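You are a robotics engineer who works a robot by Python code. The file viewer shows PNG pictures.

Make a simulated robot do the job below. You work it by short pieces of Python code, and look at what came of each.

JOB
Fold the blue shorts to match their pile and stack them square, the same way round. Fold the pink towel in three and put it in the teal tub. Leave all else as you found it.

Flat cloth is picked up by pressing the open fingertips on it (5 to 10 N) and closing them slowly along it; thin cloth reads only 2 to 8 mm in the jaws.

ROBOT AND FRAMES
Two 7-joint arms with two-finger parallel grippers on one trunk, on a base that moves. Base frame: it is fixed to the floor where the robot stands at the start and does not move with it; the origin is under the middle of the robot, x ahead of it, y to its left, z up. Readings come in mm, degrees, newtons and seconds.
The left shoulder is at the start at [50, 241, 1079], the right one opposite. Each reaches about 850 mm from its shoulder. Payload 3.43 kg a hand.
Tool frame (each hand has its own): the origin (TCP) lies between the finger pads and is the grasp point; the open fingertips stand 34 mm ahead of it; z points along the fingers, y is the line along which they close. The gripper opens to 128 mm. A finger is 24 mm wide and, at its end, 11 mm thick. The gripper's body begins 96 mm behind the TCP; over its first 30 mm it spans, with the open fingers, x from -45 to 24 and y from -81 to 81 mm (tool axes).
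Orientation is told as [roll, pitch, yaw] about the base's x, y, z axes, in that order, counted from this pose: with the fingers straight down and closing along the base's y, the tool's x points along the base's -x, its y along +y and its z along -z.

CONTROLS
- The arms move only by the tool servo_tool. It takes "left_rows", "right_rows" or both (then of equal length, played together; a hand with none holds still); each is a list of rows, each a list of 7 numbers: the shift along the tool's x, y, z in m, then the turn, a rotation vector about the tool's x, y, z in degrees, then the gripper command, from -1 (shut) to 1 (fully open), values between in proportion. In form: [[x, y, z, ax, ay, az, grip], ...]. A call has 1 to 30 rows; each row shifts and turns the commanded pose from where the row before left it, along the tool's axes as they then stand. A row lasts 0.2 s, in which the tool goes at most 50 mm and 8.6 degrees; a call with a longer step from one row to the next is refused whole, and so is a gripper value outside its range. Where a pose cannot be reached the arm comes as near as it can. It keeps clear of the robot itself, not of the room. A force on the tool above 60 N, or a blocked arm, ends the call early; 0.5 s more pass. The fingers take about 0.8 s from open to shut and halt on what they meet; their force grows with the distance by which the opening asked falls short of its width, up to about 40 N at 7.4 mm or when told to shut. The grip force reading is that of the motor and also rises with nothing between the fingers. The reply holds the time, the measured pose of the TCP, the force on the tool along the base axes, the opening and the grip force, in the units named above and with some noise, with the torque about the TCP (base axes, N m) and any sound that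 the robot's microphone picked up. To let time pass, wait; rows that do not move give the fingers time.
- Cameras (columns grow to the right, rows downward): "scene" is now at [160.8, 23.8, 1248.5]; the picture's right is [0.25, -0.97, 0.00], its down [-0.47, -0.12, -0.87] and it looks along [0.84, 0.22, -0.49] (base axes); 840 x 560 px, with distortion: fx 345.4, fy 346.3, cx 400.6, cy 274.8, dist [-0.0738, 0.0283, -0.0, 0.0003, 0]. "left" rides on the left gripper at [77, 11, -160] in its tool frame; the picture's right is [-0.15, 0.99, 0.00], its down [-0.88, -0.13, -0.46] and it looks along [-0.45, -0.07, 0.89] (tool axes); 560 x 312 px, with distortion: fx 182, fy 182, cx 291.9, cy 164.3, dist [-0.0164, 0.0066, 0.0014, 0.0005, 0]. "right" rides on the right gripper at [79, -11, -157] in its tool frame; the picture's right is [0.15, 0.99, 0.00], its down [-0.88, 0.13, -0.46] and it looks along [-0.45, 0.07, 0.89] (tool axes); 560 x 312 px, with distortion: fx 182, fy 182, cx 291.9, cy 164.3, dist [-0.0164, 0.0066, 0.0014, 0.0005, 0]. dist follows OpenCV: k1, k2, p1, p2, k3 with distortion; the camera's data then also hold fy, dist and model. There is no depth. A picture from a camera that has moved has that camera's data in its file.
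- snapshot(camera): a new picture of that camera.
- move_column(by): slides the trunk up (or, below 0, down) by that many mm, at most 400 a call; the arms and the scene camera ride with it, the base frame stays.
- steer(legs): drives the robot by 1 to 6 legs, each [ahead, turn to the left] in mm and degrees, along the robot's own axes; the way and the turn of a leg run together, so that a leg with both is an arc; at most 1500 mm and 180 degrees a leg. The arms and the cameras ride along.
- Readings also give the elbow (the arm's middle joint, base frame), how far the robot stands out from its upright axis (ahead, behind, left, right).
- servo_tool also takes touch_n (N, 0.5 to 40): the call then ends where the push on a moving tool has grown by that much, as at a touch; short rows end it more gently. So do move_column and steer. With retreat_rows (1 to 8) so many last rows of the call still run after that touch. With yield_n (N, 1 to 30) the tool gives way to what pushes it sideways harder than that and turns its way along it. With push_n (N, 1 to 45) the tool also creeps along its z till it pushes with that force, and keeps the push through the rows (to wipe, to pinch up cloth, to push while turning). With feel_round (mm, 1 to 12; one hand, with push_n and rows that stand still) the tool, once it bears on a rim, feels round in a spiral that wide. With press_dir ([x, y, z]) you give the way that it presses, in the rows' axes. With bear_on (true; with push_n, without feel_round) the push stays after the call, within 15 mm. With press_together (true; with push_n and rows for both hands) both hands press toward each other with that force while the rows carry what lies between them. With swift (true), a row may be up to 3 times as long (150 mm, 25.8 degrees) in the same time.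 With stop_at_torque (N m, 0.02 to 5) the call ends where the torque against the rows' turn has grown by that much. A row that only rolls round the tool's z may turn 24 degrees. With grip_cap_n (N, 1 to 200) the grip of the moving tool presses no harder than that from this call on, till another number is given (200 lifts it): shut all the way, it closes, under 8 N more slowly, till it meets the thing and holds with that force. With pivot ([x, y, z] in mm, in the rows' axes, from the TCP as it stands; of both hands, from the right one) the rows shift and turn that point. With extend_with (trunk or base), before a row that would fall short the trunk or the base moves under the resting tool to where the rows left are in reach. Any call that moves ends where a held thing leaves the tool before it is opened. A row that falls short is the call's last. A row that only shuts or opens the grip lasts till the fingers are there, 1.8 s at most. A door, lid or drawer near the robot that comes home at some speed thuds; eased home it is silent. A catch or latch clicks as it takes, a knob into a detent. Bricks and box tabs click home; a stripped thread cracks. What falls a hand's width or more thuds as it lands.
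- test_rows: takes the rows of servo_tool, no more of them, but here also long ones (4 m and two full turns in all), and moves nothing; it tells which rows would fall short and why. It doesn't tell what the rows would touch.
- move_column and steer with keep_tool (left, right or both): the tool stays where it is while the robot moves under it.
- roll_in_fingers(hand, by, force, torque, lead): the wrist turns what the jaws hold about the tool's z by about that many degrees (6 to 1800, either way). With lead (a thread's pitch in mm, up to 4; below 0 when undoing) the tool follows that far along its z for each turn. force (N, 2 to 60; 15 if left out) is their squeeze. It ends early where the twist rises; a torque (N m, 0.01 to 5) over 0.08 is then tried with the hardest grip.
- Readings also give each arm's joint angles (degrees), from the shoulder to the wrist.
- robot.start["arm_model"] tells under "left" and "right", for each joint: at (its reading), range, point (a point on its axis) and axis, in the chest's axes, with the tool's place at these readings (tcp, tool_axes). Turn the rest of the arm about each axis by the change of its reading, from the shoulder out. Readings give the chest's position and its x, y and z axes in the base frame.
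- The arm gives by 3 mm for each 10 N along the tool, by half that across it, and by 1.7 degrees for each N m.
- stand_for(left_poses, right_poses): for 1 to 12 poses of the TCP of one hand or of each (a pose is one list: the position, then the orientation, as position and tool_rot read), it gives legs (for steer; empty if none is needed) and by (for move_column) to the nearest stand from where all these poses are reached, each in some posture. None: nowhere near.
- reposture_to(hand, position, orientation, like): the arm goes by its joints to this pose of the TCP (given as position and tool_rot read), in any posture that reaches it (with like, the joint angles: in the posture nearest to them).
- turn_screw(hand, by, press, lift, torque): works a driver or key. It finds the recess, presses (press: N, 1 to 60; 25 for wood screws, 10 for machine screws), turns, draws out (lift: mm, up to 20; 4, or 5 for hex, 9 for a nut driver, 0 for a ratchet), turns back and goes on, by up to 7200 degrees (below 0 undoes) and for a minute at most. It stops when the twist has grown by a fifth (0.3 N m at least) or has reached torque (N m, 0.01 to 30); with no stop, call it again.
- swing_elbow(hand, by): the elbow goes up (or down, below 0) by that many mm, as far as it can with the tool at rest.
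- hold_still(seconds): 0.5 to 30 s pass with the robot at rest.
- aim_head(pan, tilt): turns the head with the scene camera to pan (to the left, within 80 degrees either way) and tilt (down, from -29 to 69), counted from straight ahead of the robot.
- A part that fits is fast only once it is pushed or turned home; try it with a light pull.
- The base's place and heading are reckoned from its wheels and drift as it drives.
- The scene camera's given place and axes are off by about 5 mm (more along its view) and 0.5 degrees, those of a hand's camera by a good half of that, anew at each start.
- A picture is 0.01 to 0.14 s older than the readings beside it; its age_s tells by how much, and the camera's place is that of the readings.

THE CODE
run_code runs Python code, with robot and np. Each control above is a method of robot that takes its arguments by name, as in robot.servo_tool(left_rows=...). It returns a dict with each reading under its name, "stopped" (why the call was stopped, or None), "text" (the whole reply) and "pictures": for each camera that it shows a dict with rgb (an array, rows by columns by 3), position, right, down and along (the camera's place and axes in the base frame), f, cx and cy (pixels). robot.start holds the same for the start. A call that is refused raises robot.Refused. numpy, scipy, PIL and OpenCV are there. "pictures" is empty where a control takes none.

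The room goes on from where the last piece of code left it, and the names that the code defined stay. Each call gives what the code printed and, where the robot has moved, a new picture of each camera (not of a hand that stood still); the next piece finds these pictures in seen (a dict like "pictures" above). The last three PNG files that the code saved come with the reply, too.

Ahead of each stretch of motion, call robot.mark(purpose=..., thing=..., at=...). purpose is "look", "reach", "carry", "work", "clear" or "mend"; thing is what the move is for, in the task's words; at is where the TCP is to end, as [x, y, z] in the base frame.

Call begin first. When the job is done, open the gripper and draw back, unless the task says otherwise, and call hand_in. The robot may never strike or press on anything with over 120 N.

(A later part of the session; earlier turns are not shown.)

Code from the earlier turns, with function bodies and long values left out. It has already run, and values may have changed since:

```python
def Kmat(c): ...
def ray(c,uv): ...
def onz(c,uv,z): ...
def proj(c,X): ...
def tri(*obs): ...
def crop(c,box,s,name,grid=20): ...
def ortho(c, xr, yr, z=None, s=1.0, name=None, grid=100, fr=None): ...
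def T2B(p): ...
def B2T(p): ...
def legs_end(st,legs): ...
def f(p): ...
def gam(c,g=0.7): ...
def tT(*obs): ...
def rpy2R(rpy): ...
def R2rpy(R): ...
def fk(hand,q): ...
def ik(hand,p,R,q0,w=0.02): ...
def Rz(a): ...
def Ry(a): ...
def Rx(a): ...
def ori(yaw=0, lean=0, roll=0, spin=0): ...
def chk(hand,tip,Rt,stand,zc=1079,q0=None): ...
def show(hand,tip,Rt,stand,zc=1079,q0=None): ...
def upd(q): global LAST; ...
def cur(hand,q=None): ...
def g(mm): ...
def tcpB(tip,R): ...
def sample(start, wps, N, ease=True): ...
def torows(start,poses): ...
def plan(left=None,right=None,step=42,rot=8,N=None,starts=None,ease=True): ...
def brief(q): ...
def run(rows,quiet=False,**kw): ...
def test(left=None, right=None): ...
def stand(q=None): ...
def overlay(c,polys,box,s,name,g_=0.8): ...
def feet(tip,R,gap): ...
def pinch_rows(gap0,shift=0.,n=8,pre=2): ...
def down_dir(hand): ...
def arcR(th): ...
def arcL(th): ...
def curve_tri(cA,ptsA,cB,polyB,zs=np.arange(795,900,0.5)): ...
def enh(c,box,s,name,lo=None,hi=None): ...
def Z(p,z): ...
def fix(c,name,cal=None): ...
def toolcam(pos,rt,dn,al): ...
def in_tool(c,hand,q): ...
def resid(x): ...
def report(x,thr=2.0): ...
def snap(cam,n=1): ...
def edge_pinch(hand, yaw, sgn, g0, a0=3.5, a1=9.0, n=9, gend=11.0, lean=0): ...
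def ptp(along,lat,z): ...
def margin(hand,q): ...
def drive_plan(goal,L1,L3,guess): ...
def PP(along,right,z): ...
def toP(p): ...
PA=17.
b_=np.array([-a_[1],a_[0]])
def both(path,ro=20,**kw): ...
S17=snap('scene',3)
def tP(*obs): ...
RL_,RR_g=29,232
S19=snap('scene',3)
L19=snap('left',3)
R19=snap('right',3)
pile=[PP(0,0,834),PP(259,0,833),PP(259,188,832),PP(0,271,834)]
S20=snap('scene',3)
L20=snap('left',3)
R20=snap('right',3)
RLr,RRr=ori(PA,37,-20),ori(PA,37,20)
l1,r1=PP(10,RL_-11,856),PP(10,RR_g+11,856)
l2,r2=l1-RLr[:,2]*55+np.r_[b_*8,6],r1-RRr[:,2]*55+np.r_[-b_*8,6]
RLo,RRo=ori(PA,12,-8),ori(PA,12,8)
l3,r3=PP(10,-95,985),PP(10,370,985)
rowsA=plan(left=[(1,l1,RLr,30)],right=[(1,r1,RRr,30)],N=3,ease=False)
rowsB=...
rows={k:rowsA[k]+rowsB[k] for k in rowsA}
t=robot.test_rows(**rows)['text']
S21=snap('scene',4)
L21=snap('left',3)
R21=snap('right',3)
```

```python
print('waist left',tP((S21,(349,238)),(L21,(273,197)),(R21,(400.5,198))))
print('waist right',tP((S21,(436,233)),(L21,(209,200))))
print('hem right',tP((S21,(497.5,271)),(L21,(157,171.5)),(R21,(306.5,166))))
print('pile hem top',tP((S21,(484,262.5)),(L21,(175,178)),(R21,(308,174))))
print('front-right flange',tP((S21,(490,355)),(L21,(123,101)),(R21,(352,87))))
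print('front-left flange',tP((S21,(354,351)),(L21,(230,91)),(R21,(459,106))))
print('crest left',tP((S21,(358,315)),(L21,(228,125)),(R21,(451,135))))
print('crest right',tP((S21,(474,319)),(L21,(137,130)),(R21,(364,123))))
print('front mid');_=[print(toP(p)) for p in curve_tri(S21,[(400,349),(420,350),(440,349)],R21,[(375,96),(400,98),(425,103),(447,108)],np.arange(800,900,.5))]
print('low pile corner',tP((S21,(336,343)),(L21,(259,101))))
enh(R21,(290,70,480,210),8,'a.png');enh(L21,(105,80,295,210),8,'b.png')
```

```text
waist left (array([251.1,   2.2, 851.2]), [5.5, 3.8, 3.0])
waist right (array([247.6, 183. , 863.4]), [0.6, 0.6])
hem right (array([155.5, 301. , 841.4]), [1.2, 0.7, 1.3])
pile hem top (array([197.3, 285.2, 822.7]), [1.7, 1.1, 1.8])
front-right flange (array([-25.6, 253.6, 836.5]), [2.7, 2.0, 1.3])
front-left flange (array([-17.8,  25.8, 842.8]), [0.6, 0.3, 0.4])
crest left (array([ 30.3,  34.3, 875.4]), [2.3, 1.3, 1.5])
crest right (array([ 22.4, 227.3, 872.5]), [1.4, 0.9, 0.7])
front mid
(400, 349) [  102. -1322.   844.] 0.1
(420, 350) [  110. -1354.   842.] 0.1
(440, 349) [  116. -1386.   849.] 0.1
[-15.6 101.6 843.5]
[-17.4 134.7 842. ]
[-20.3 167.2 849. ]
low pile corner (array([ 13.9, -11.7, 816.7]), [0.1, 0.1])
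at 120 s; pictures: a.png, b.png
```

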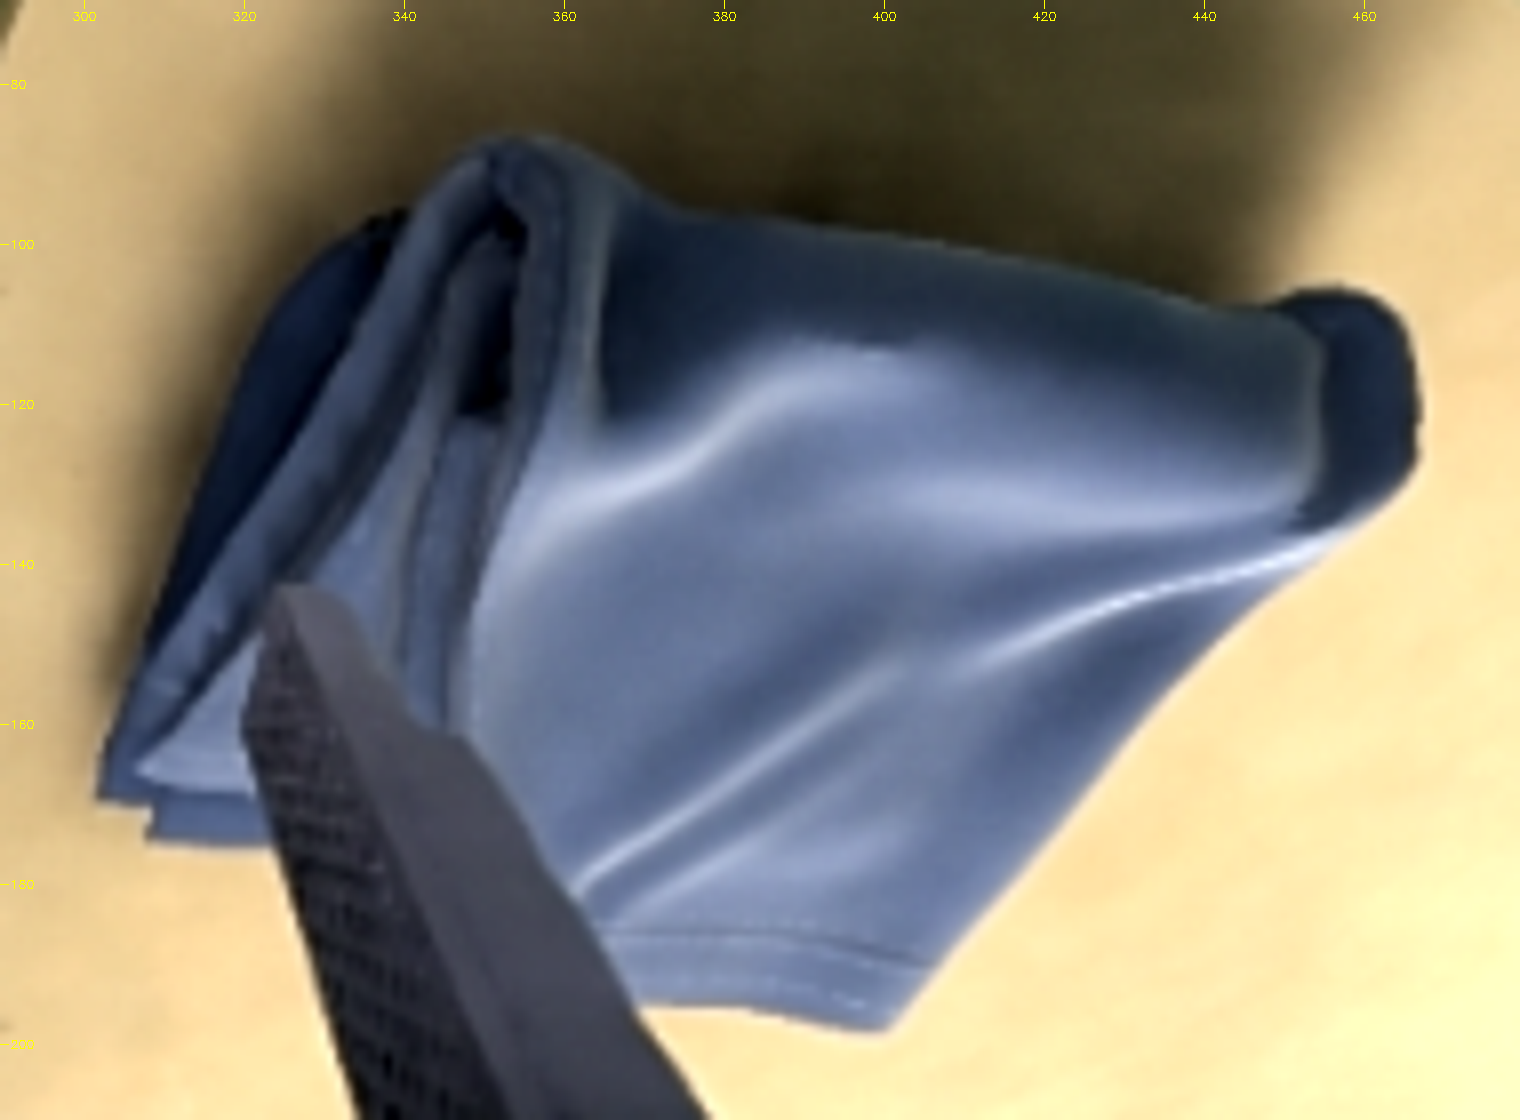

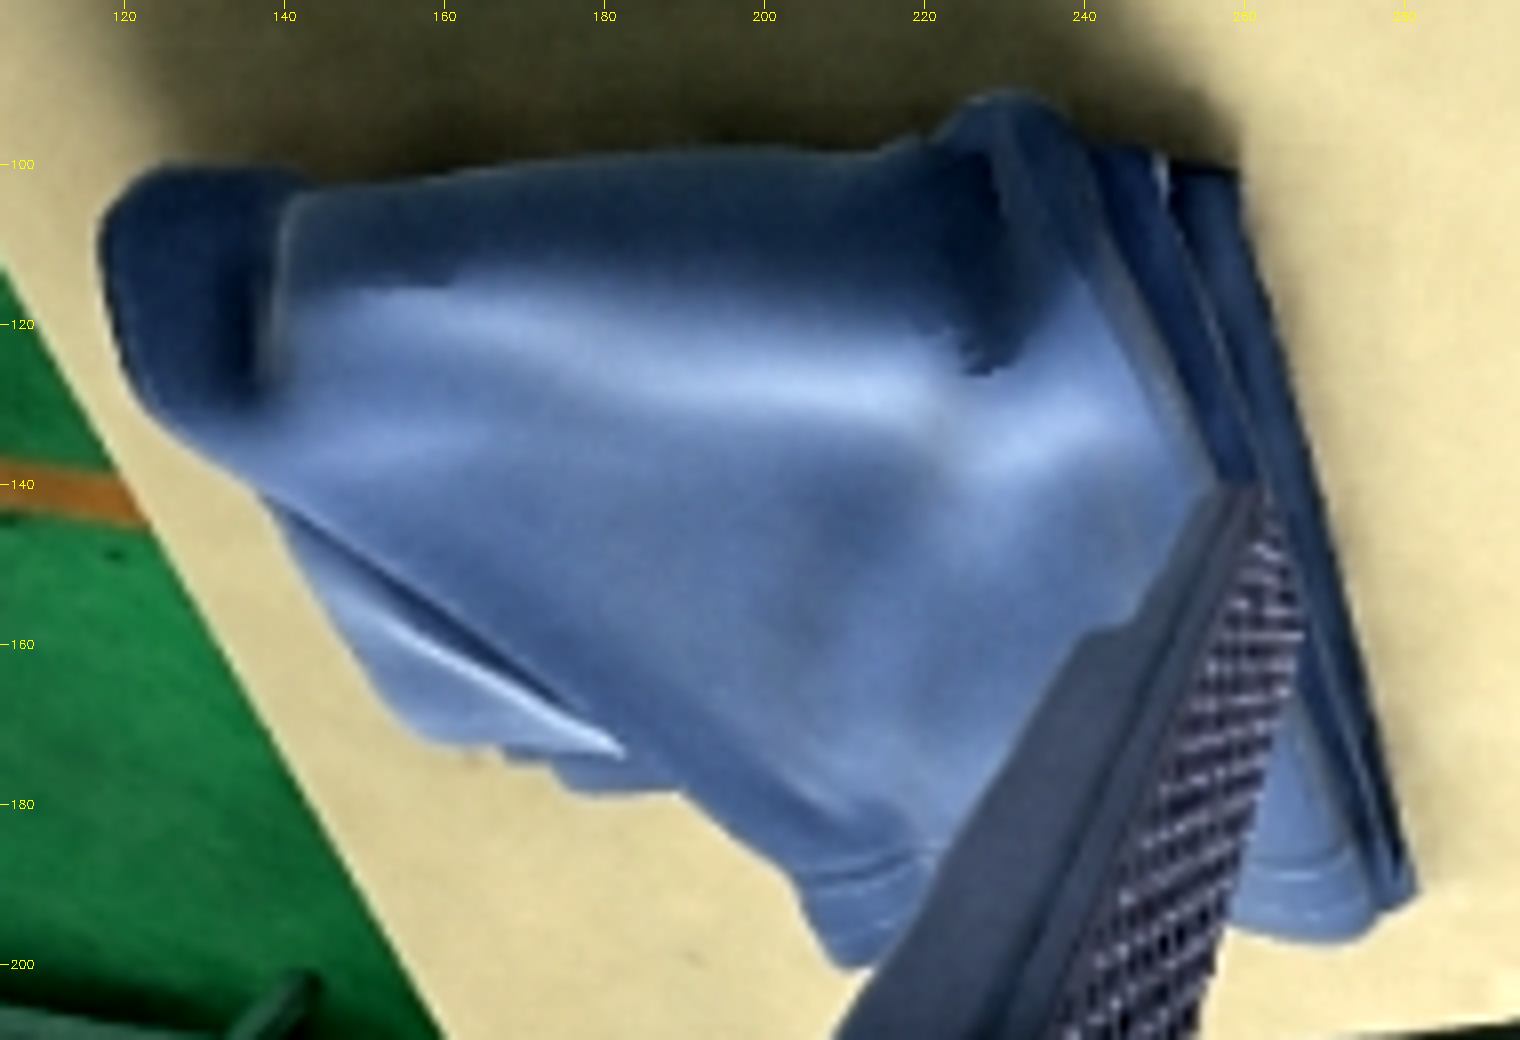

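```python
RH=ori(PA,0,6)
test(None,[(PP(128,292,885),RH),(PP(128,292,825),RH),(PP(160,275,830),RH)])
robot.mark(purpose="mend",thing="blue shorts",at=tcpB(PP(128,292,830),RH))
q=run(plan(right=[(1,PP(128,294,882),RH,60)],step=32))
R22=snap('right',4);S22=snap('scene',3);L22=snap('left',3)
enh(R22,(200,10,420,210),6,'a.png');enh(S21,(440,250,520,360),12,'b.png')
```

```text
every row is in reach
t 121.8 stopped None stand (-315.2, -1444.1, 16.3) zc 1201
 left tip [   70.6 -1126.5   984.1] z-axis [ 0.23 -0.07 -0.97] y-axis [-0.29  0.95 -0.13] F [-1.2, 0.5, -2.1] gap 59.7 gF 0.1 q [96, 56, -88, 116, 89, -82, 63]
 right tip [  295.5 -1465.    880.8] z-axis [-0.03  0.09 -1.  ] y-axis [-0.29  0.95  0.1 ] F [0.2, 0.4, 0.1] gap 59.5 gF 0.0 q [86, 30, -93, 66, -86, 81, -144]
 * right joints allow a turn about the tool's z of: [320.0, -20.0]
at 122 s; pictures: scene, right, a.png, b.png
```

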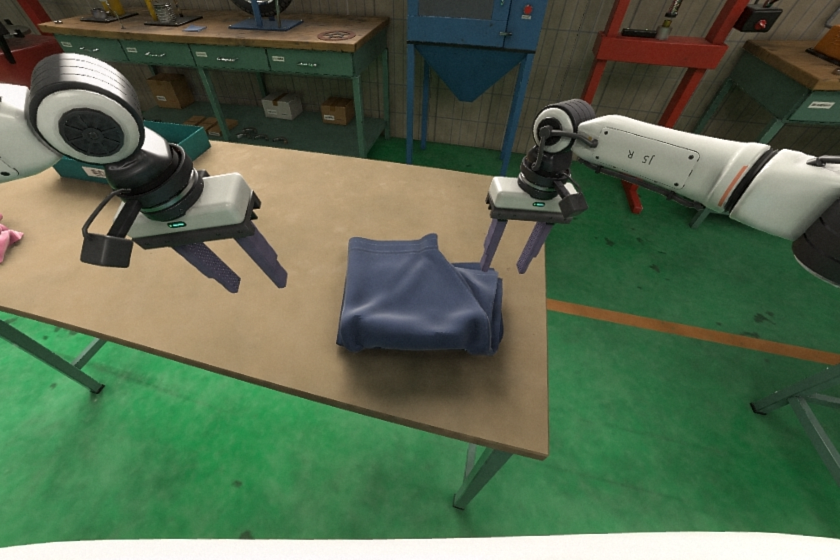

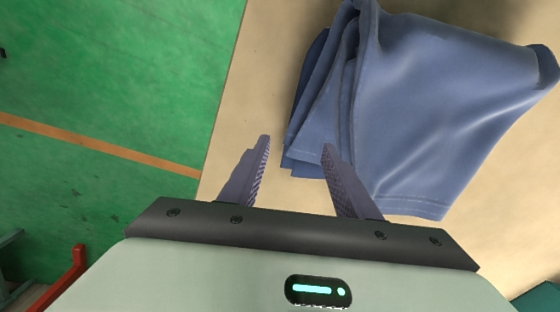

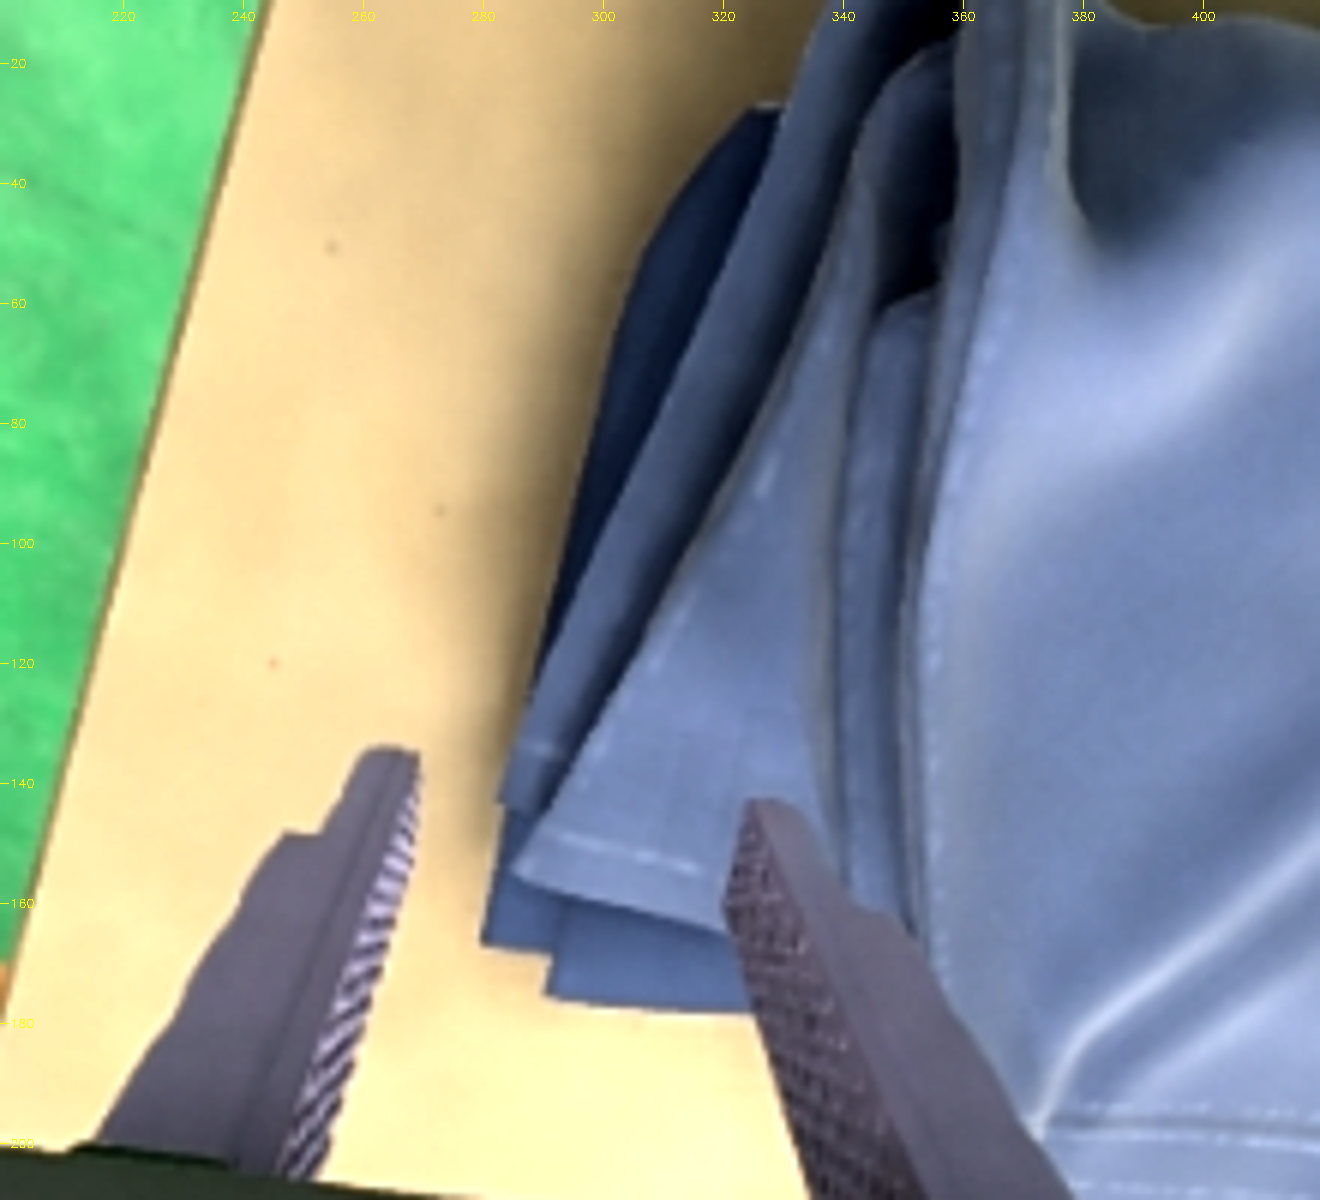

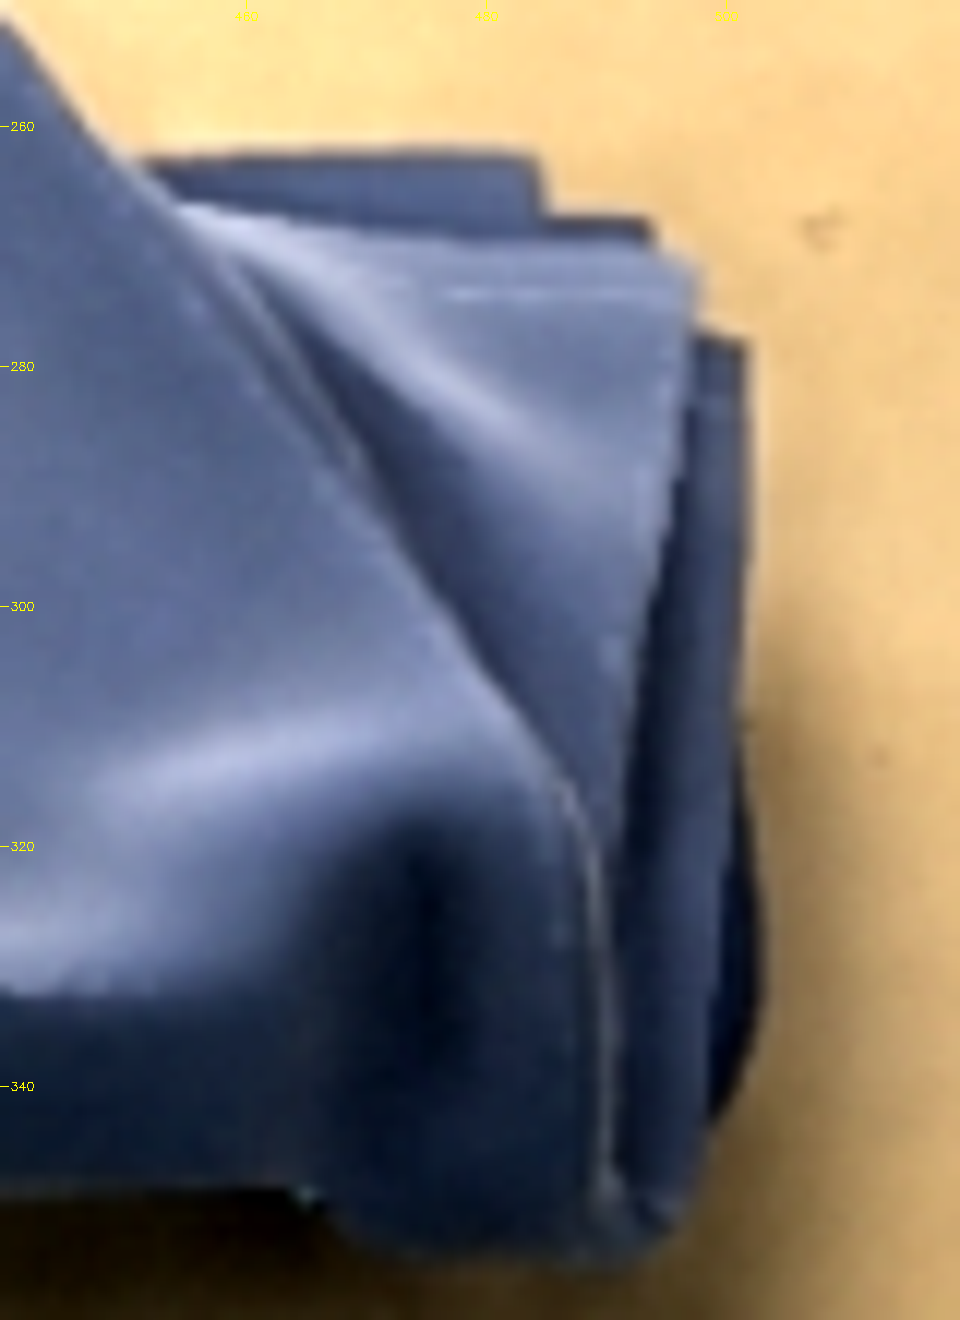

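```python
print('upper leg corner',tP((S21,(497.5,271.5)),(R22,(285,155))))
print('lower leg corner',tP((S21,(501.7,278)),(R22,(283,143))))
print('pile top hem',tP((S21,(484.3,262.5)),(R22,(290.5,175))))
print('pile low hem',tP((S21,(493.7,267.7)),(R22,(280,166.5))))
print('upper leg edge');_=[print(toP(p)) for p in curve_tri(S21,[(496,285),(494,298),(492,310)],R22,[(285,155),(300,128),(315,100),(328,75),(338,52)],np.arange(800,900,.5))]
print('lower leg edge');_=[print(toP(p)) for p in curve_tri(S21,[(502,290),(501.5,305),(500,320)],R22,[(283,143),(290,120),(302,92),(316,62),(330,28)],np.arange(800,900,.5))]
print('pile edge');_=[print(toP(p)) for p in curve_tri(S17,[(497,285),(500,305),(503,328)],R22,[(280,166),(289,122),(297,90),(306,53),(315,38)],np.arange(790,900,.5))]
print('waist half edge');_=[print(toP(p)) for p in curve_tri(S21,[(460,277),(468,289),(478,303)],R22,[(357,165),(340,150),(340,100),(343,65)],np.arange(800,900,.5))]
```

```text
upper leg corner (array([155.9, 300.6, 840.2]), [0.2, 0.2])
lower leg corner (array([138.7, 305.4, 840. ]), [0.2, 0.2])
pile top hem (array([198.6, 285. , 821.5]), [0.7, 0.7])
pile low hem (array([186.2, 303.2, 818.6]), [0.5, 0.5])
upper leg edge
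(496, 285) [  282. -1461.   846.] 0.1
(494, 298) [  247. -1461.   848.] 0.1
(492, 310) [  219. -1460.   848.] 0.0
[115.8 287.8 846.5]
[ 83.  277.  848.5]
[ 56.  268.  848.5]
lower leg edge
(502, 290) [  281. -1475.   836.] 0.1
(501.5, 305) [  243. -1477.   839.] 0.1
(500, 320) [  207. -1477.   840.] 0.1
[111.3 300.7 836.5]
[ 73.7 291.1 839. ]
[ 39.5 280.8 840.5]
pile edge
(497, 285) [  308. -1466.   818.] 0.1
(500, 305) [  259. -1477.   818.] 0.1
(503, 328) [  207. -1487.   818.] 0.1
[139.6 300.4 817.5]
[ 89.4 296.  817.5]
[ 36.9 290.4 818. ]
waist half edge
(460, 277) [  287. -1391.   842.] 0.1
(468, 289) [  261. -1411.   843.] 0.4
(478, 303) [  228. -1434.   848.] 0.2
[141.4 222.4 842.5]
[110.2 233.5 843. ]
[ 72.3 245.4 848.5]
at 122 s; pictures: none, as the robot has not moved
```

```python
RH=ori(PA,0,3.5)
robot.mark(purpose="mend",thing="blue shorts",at=tcpB(PP(121,289,836),RH))
q=run(plan(right=[(1,PP(121,289,852),RH,56)],N=3),quiet=True)
q=run(plan(right=[(1,PP(121,289,818),RH,56)],N=10,ease=False),touch_n=5)
print(toP(cur('right')[0]))
R23=snap('right',3);enh(R23,(200,10,420,210),5,'a.png');L23=snap('left',3);S23=snap('scene',3);enh(S23,(440,230,540,360),9,'b.png')
```

```text
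t 125.2 stopped stopped in row 8 (right hand): the force on the tool changed by as much as was asked; the commanded pose now lies on the row's line, as far along as the tool got stand (-315.2, -1444.1, 16.3) zc 1201
 left tip [   70.1 -1126.5   984.2] z-axis [ 0.23 -0.07 -0.97] y-axis [-0.29  0.95 -0.13] F [-0.8, 0.8, -1.6] gap 59.7 gF 0.1 q [96, 56, -88, 116, 89, -82, 63]
 right tip [  288.1 -1460.8   835.2] z-axis [-0.02  0.07 -1.  ] y-axis [-0.29  0.95  0.07] F [-1.5, 2.2, 0.1] gap 55.6 gF 0.0 q [82, 28, -95, 67, -90, 77, -142]
 * right joints allow a turn about the tool's z of: [310.0, -30.0]
 * stopped in row 8 (right hand): the force on the tool changed by as much as was asked; the commanded pose now lies on the row's line, as far along as the tool got
[121.9 289.1 835.2]
at 125 s; pictures: scene, right, a.png, b.png
```

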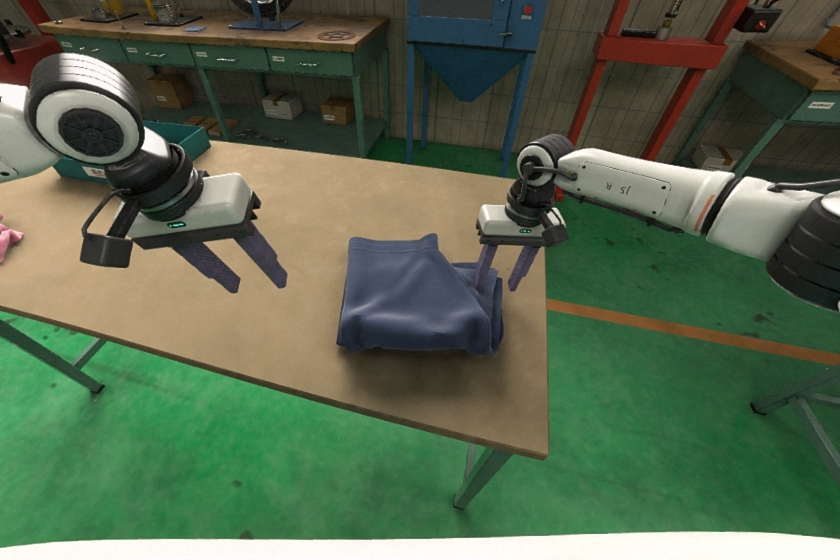

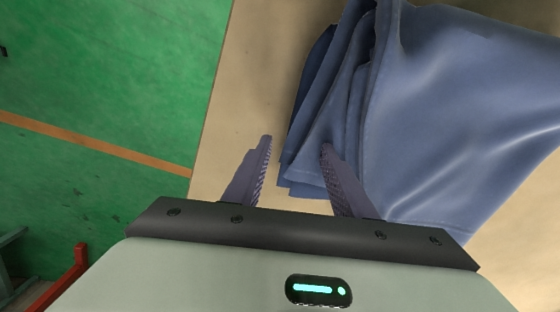

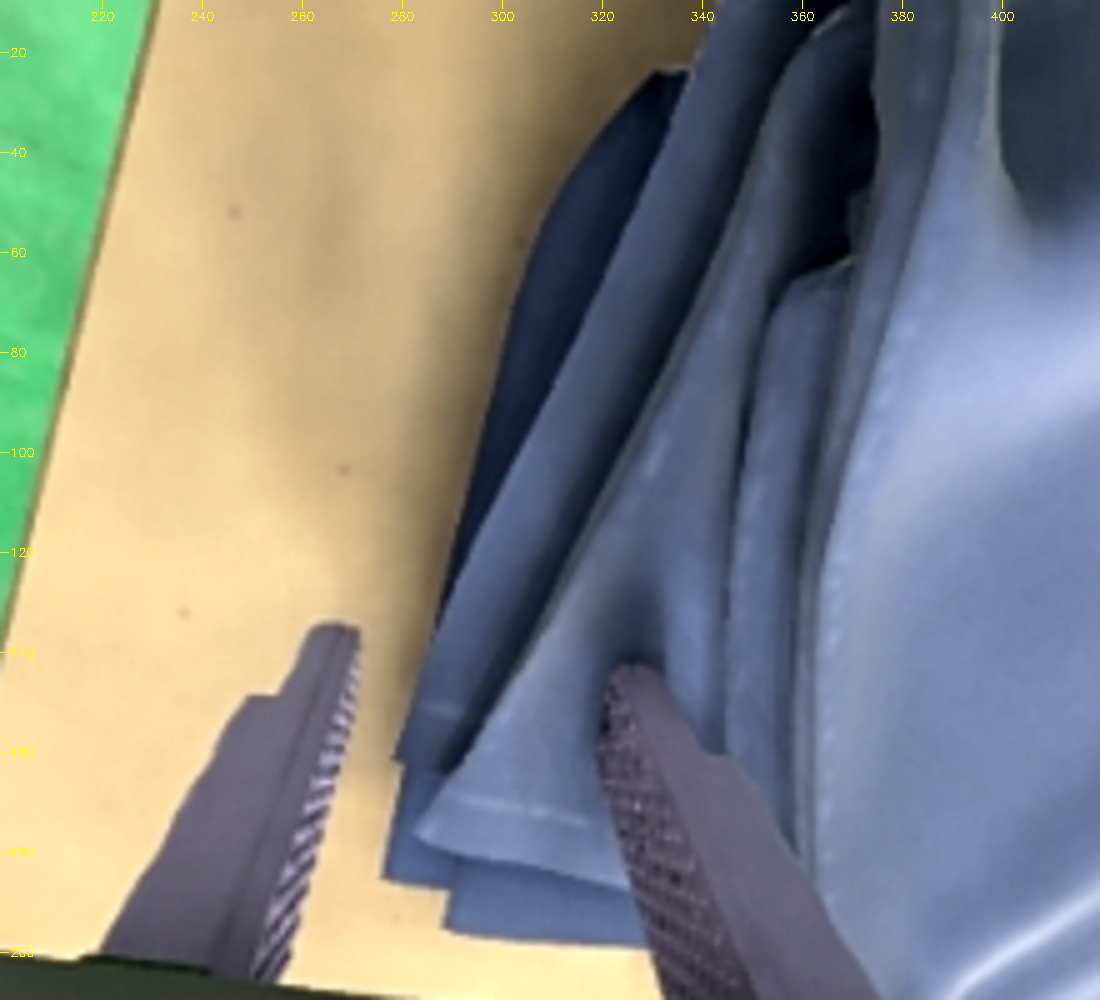

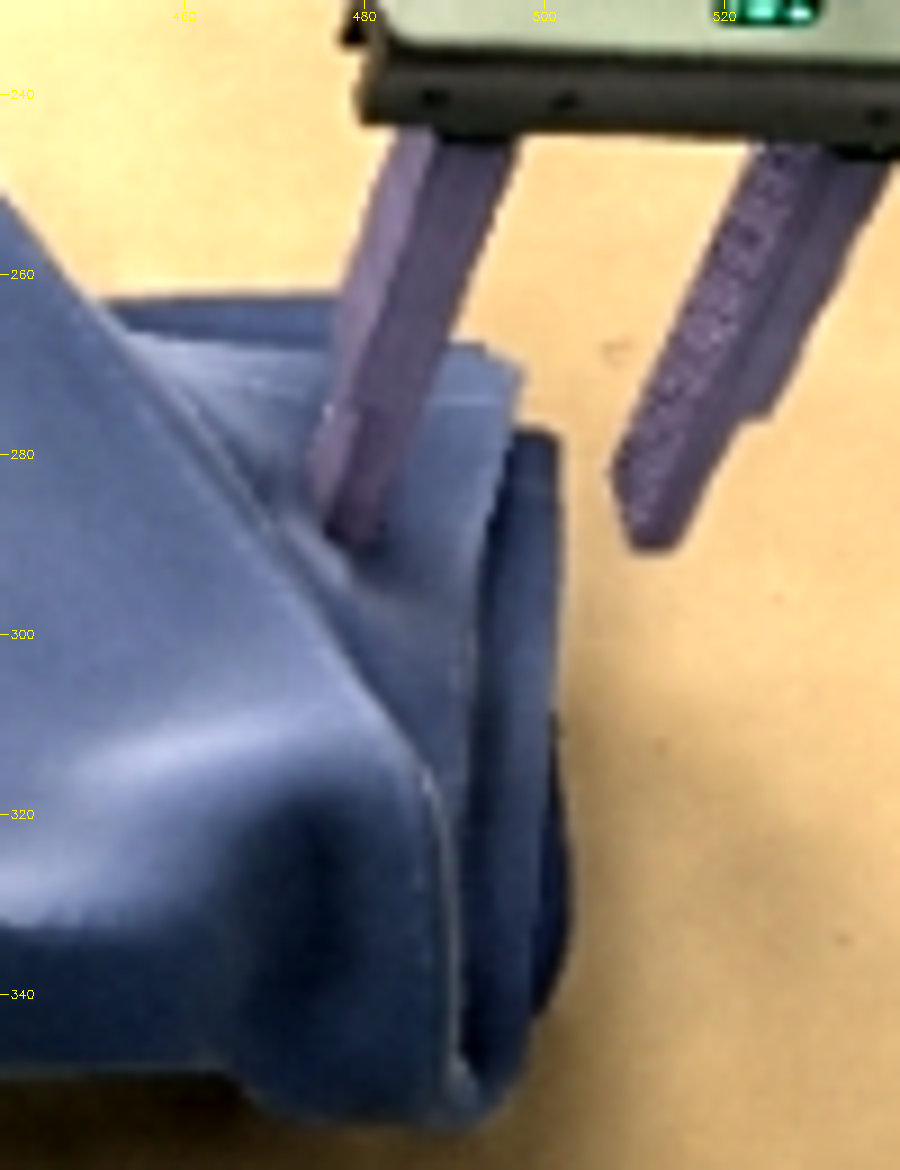

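```python
robot.mark(purpose="mend",thing="blue shorts",at=tcpB(PP(148,266,842),RH))
q=run({'right_rows':edge_pinch('right',PA,1,56,a0=3.5,a1=5.5,n=7,gend=7)},push_n=5)
print(toP(cur('right')[0]))
R24=snap('right',3);enh(R24,(200,10,420,210),5,'a.png');S24=snap('scene',3);enh(S24,(440,230,540,360),9,'b.png')
```

```text
t 127.9 stopped None stand (-315.2, -1444.1, 16.3) zc 1201
 left tip [   70.  -1126.7   984.5] z-axis [ 0.23 -0.07 -0.97] y-axis [-0.29  0.95 -0.13] F [-0.4, 0.7, -1.3] gap 59.7 gF 0.0 q [96, 56, -88, 116, 89, -82, 63]
 right tip [  281.1 -1439.1   836. ] z-axis [-0.03  0.09 -1.  ] y-axis [-0.29  0.95  0.09] F [0.0, -1.0, 5.6] gap 7.3 gF 6.3 q [82, 26, -95, 66, -89, 76, -141]
 * right joints allow a turn about the tool's z of: [310.0, -30.0]
[121.5 266.3 836. ]
at 128 s; pictures: scene, right, a.png, b.png
```

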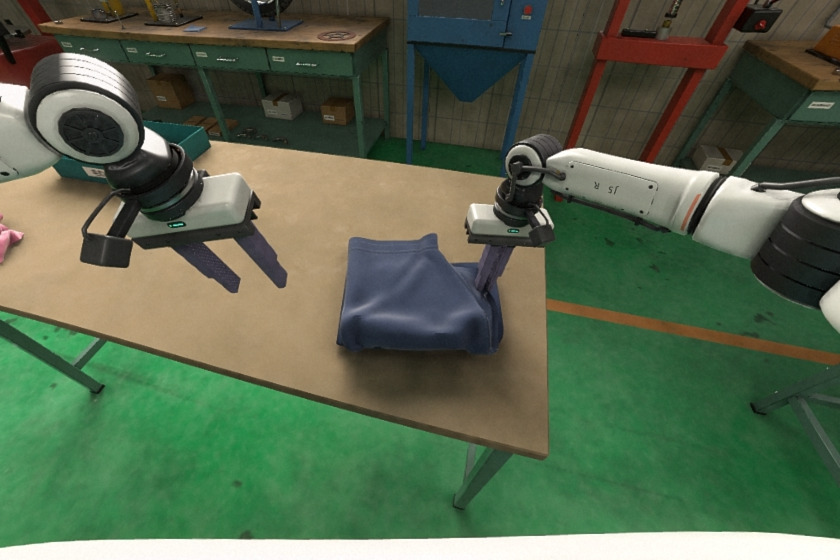

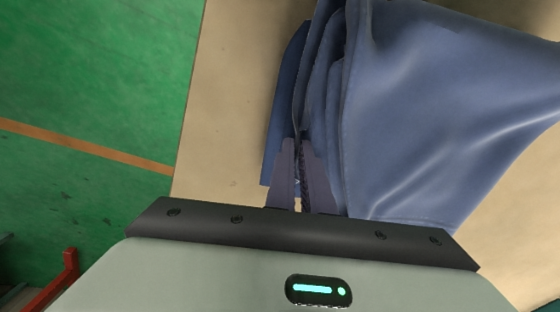

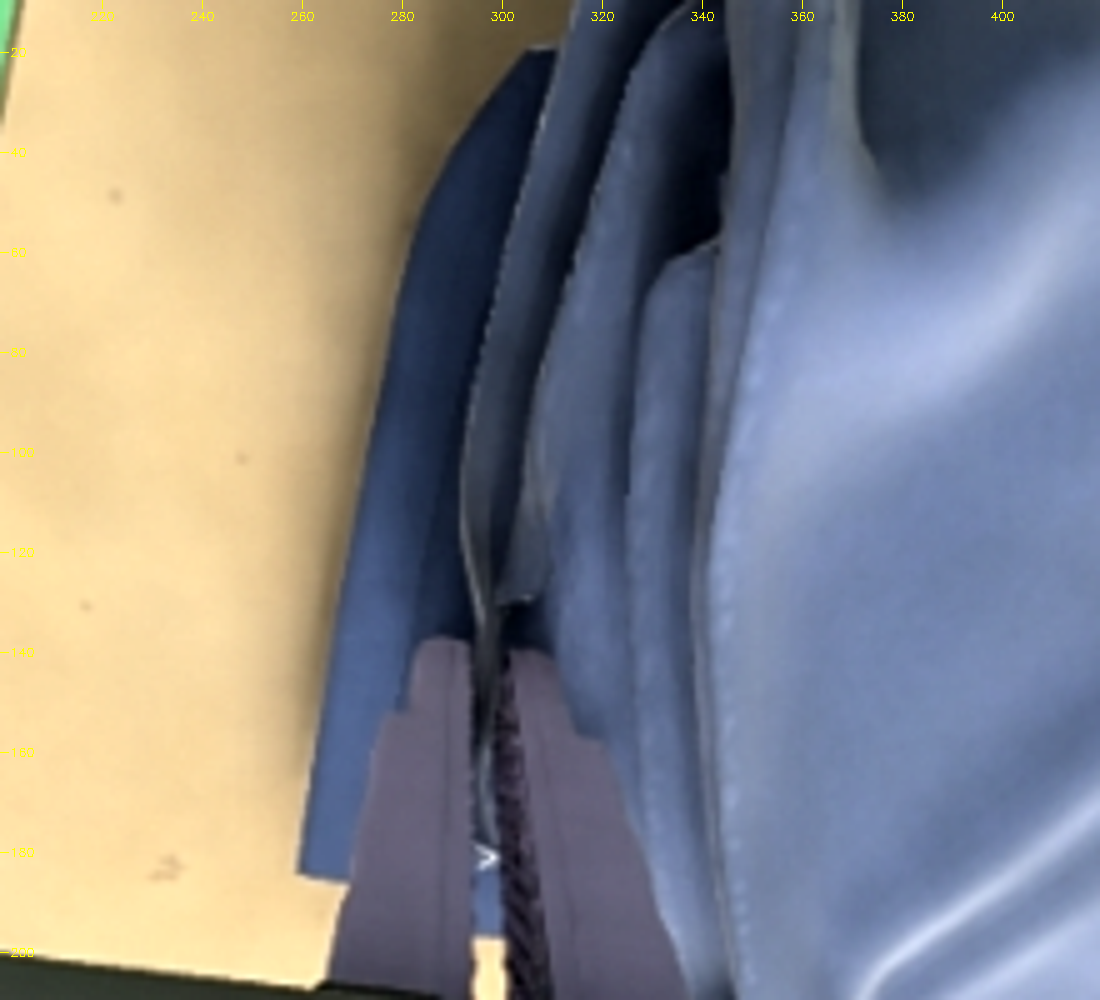

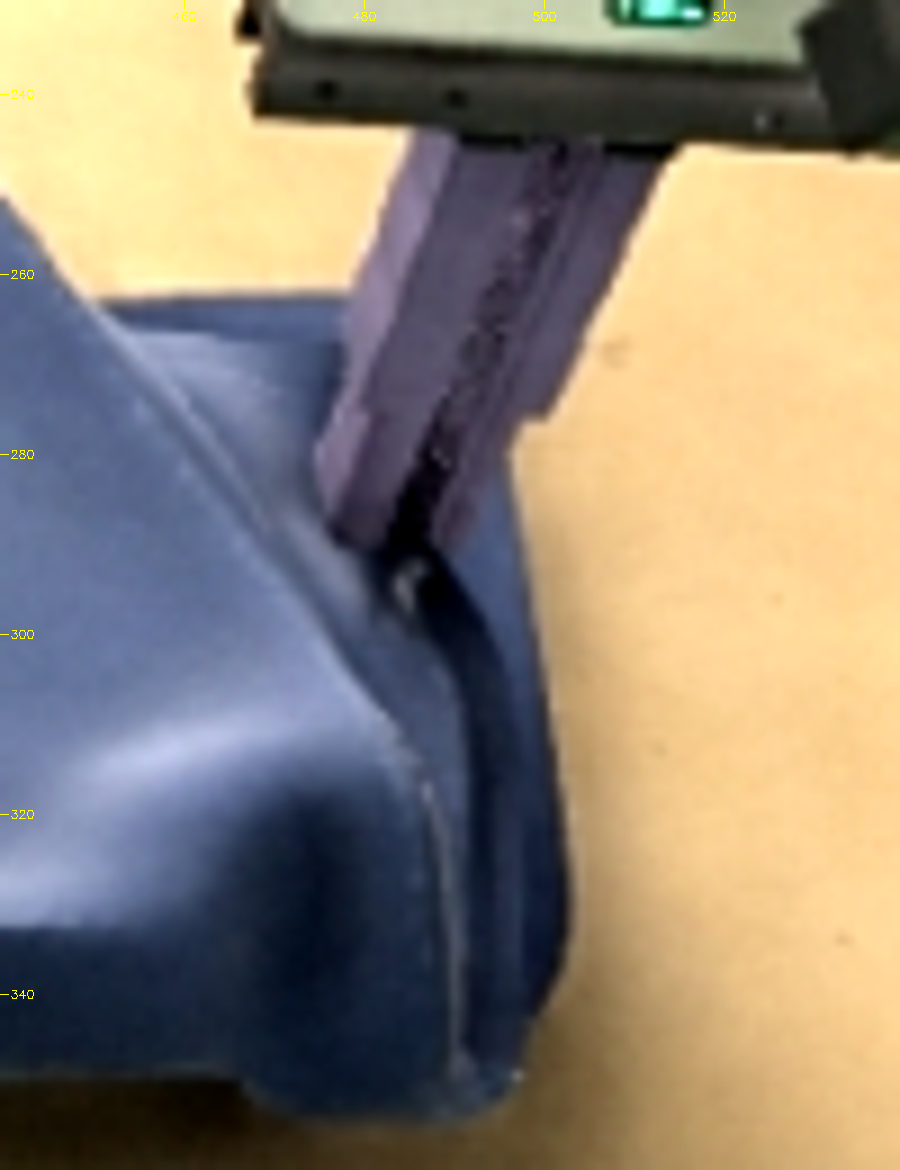

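```python
RH2=cur('right')[1]
q=run(plan(right=[(0.25,PP(123,267,843),RH2,0),(1,PP(150,269,843),RH2,0)],N=7,ease=False))
R25=snap('right',3);S25=snap('scene',3);L25=snap('left',3)
overlay(S25,[pile],(300,200,540,380),6,'c.png',0.6);enh(L25,(105,80,295,210),6,'b.png');enh(R25,(200,0,560,230),4,'a.png')
```

```text
t 129.7 stopped None stand (-315.2, -1444.1, 16.3) zc 1201
 left tip [   70.1 -1126.5   984.3] z-axis [ 0.23 -0.07 -0.97] y-axis [-0.29  0.95 -0.13] F [-0.2, 0.6, -1.6] gap 59.7 gF 0.0 q [96, 56, -88, 116, 89, -82, 63]
 right tip [  307.7 -1431.2   840.3] z-axis [-0.03  0.09 -1.  ] y-axis [-0.29  0.95  0.09] F [-4.1, -0.3, 0.6] gap 4.0 gF 40.0 q [82, 21, -94, 54, -88, 78, -148]
 * right joints allow a turn about the tool's z of: [320.0, -20.0]
at 130 s; pictures: scene, right, c.png, b.png, a.png
```

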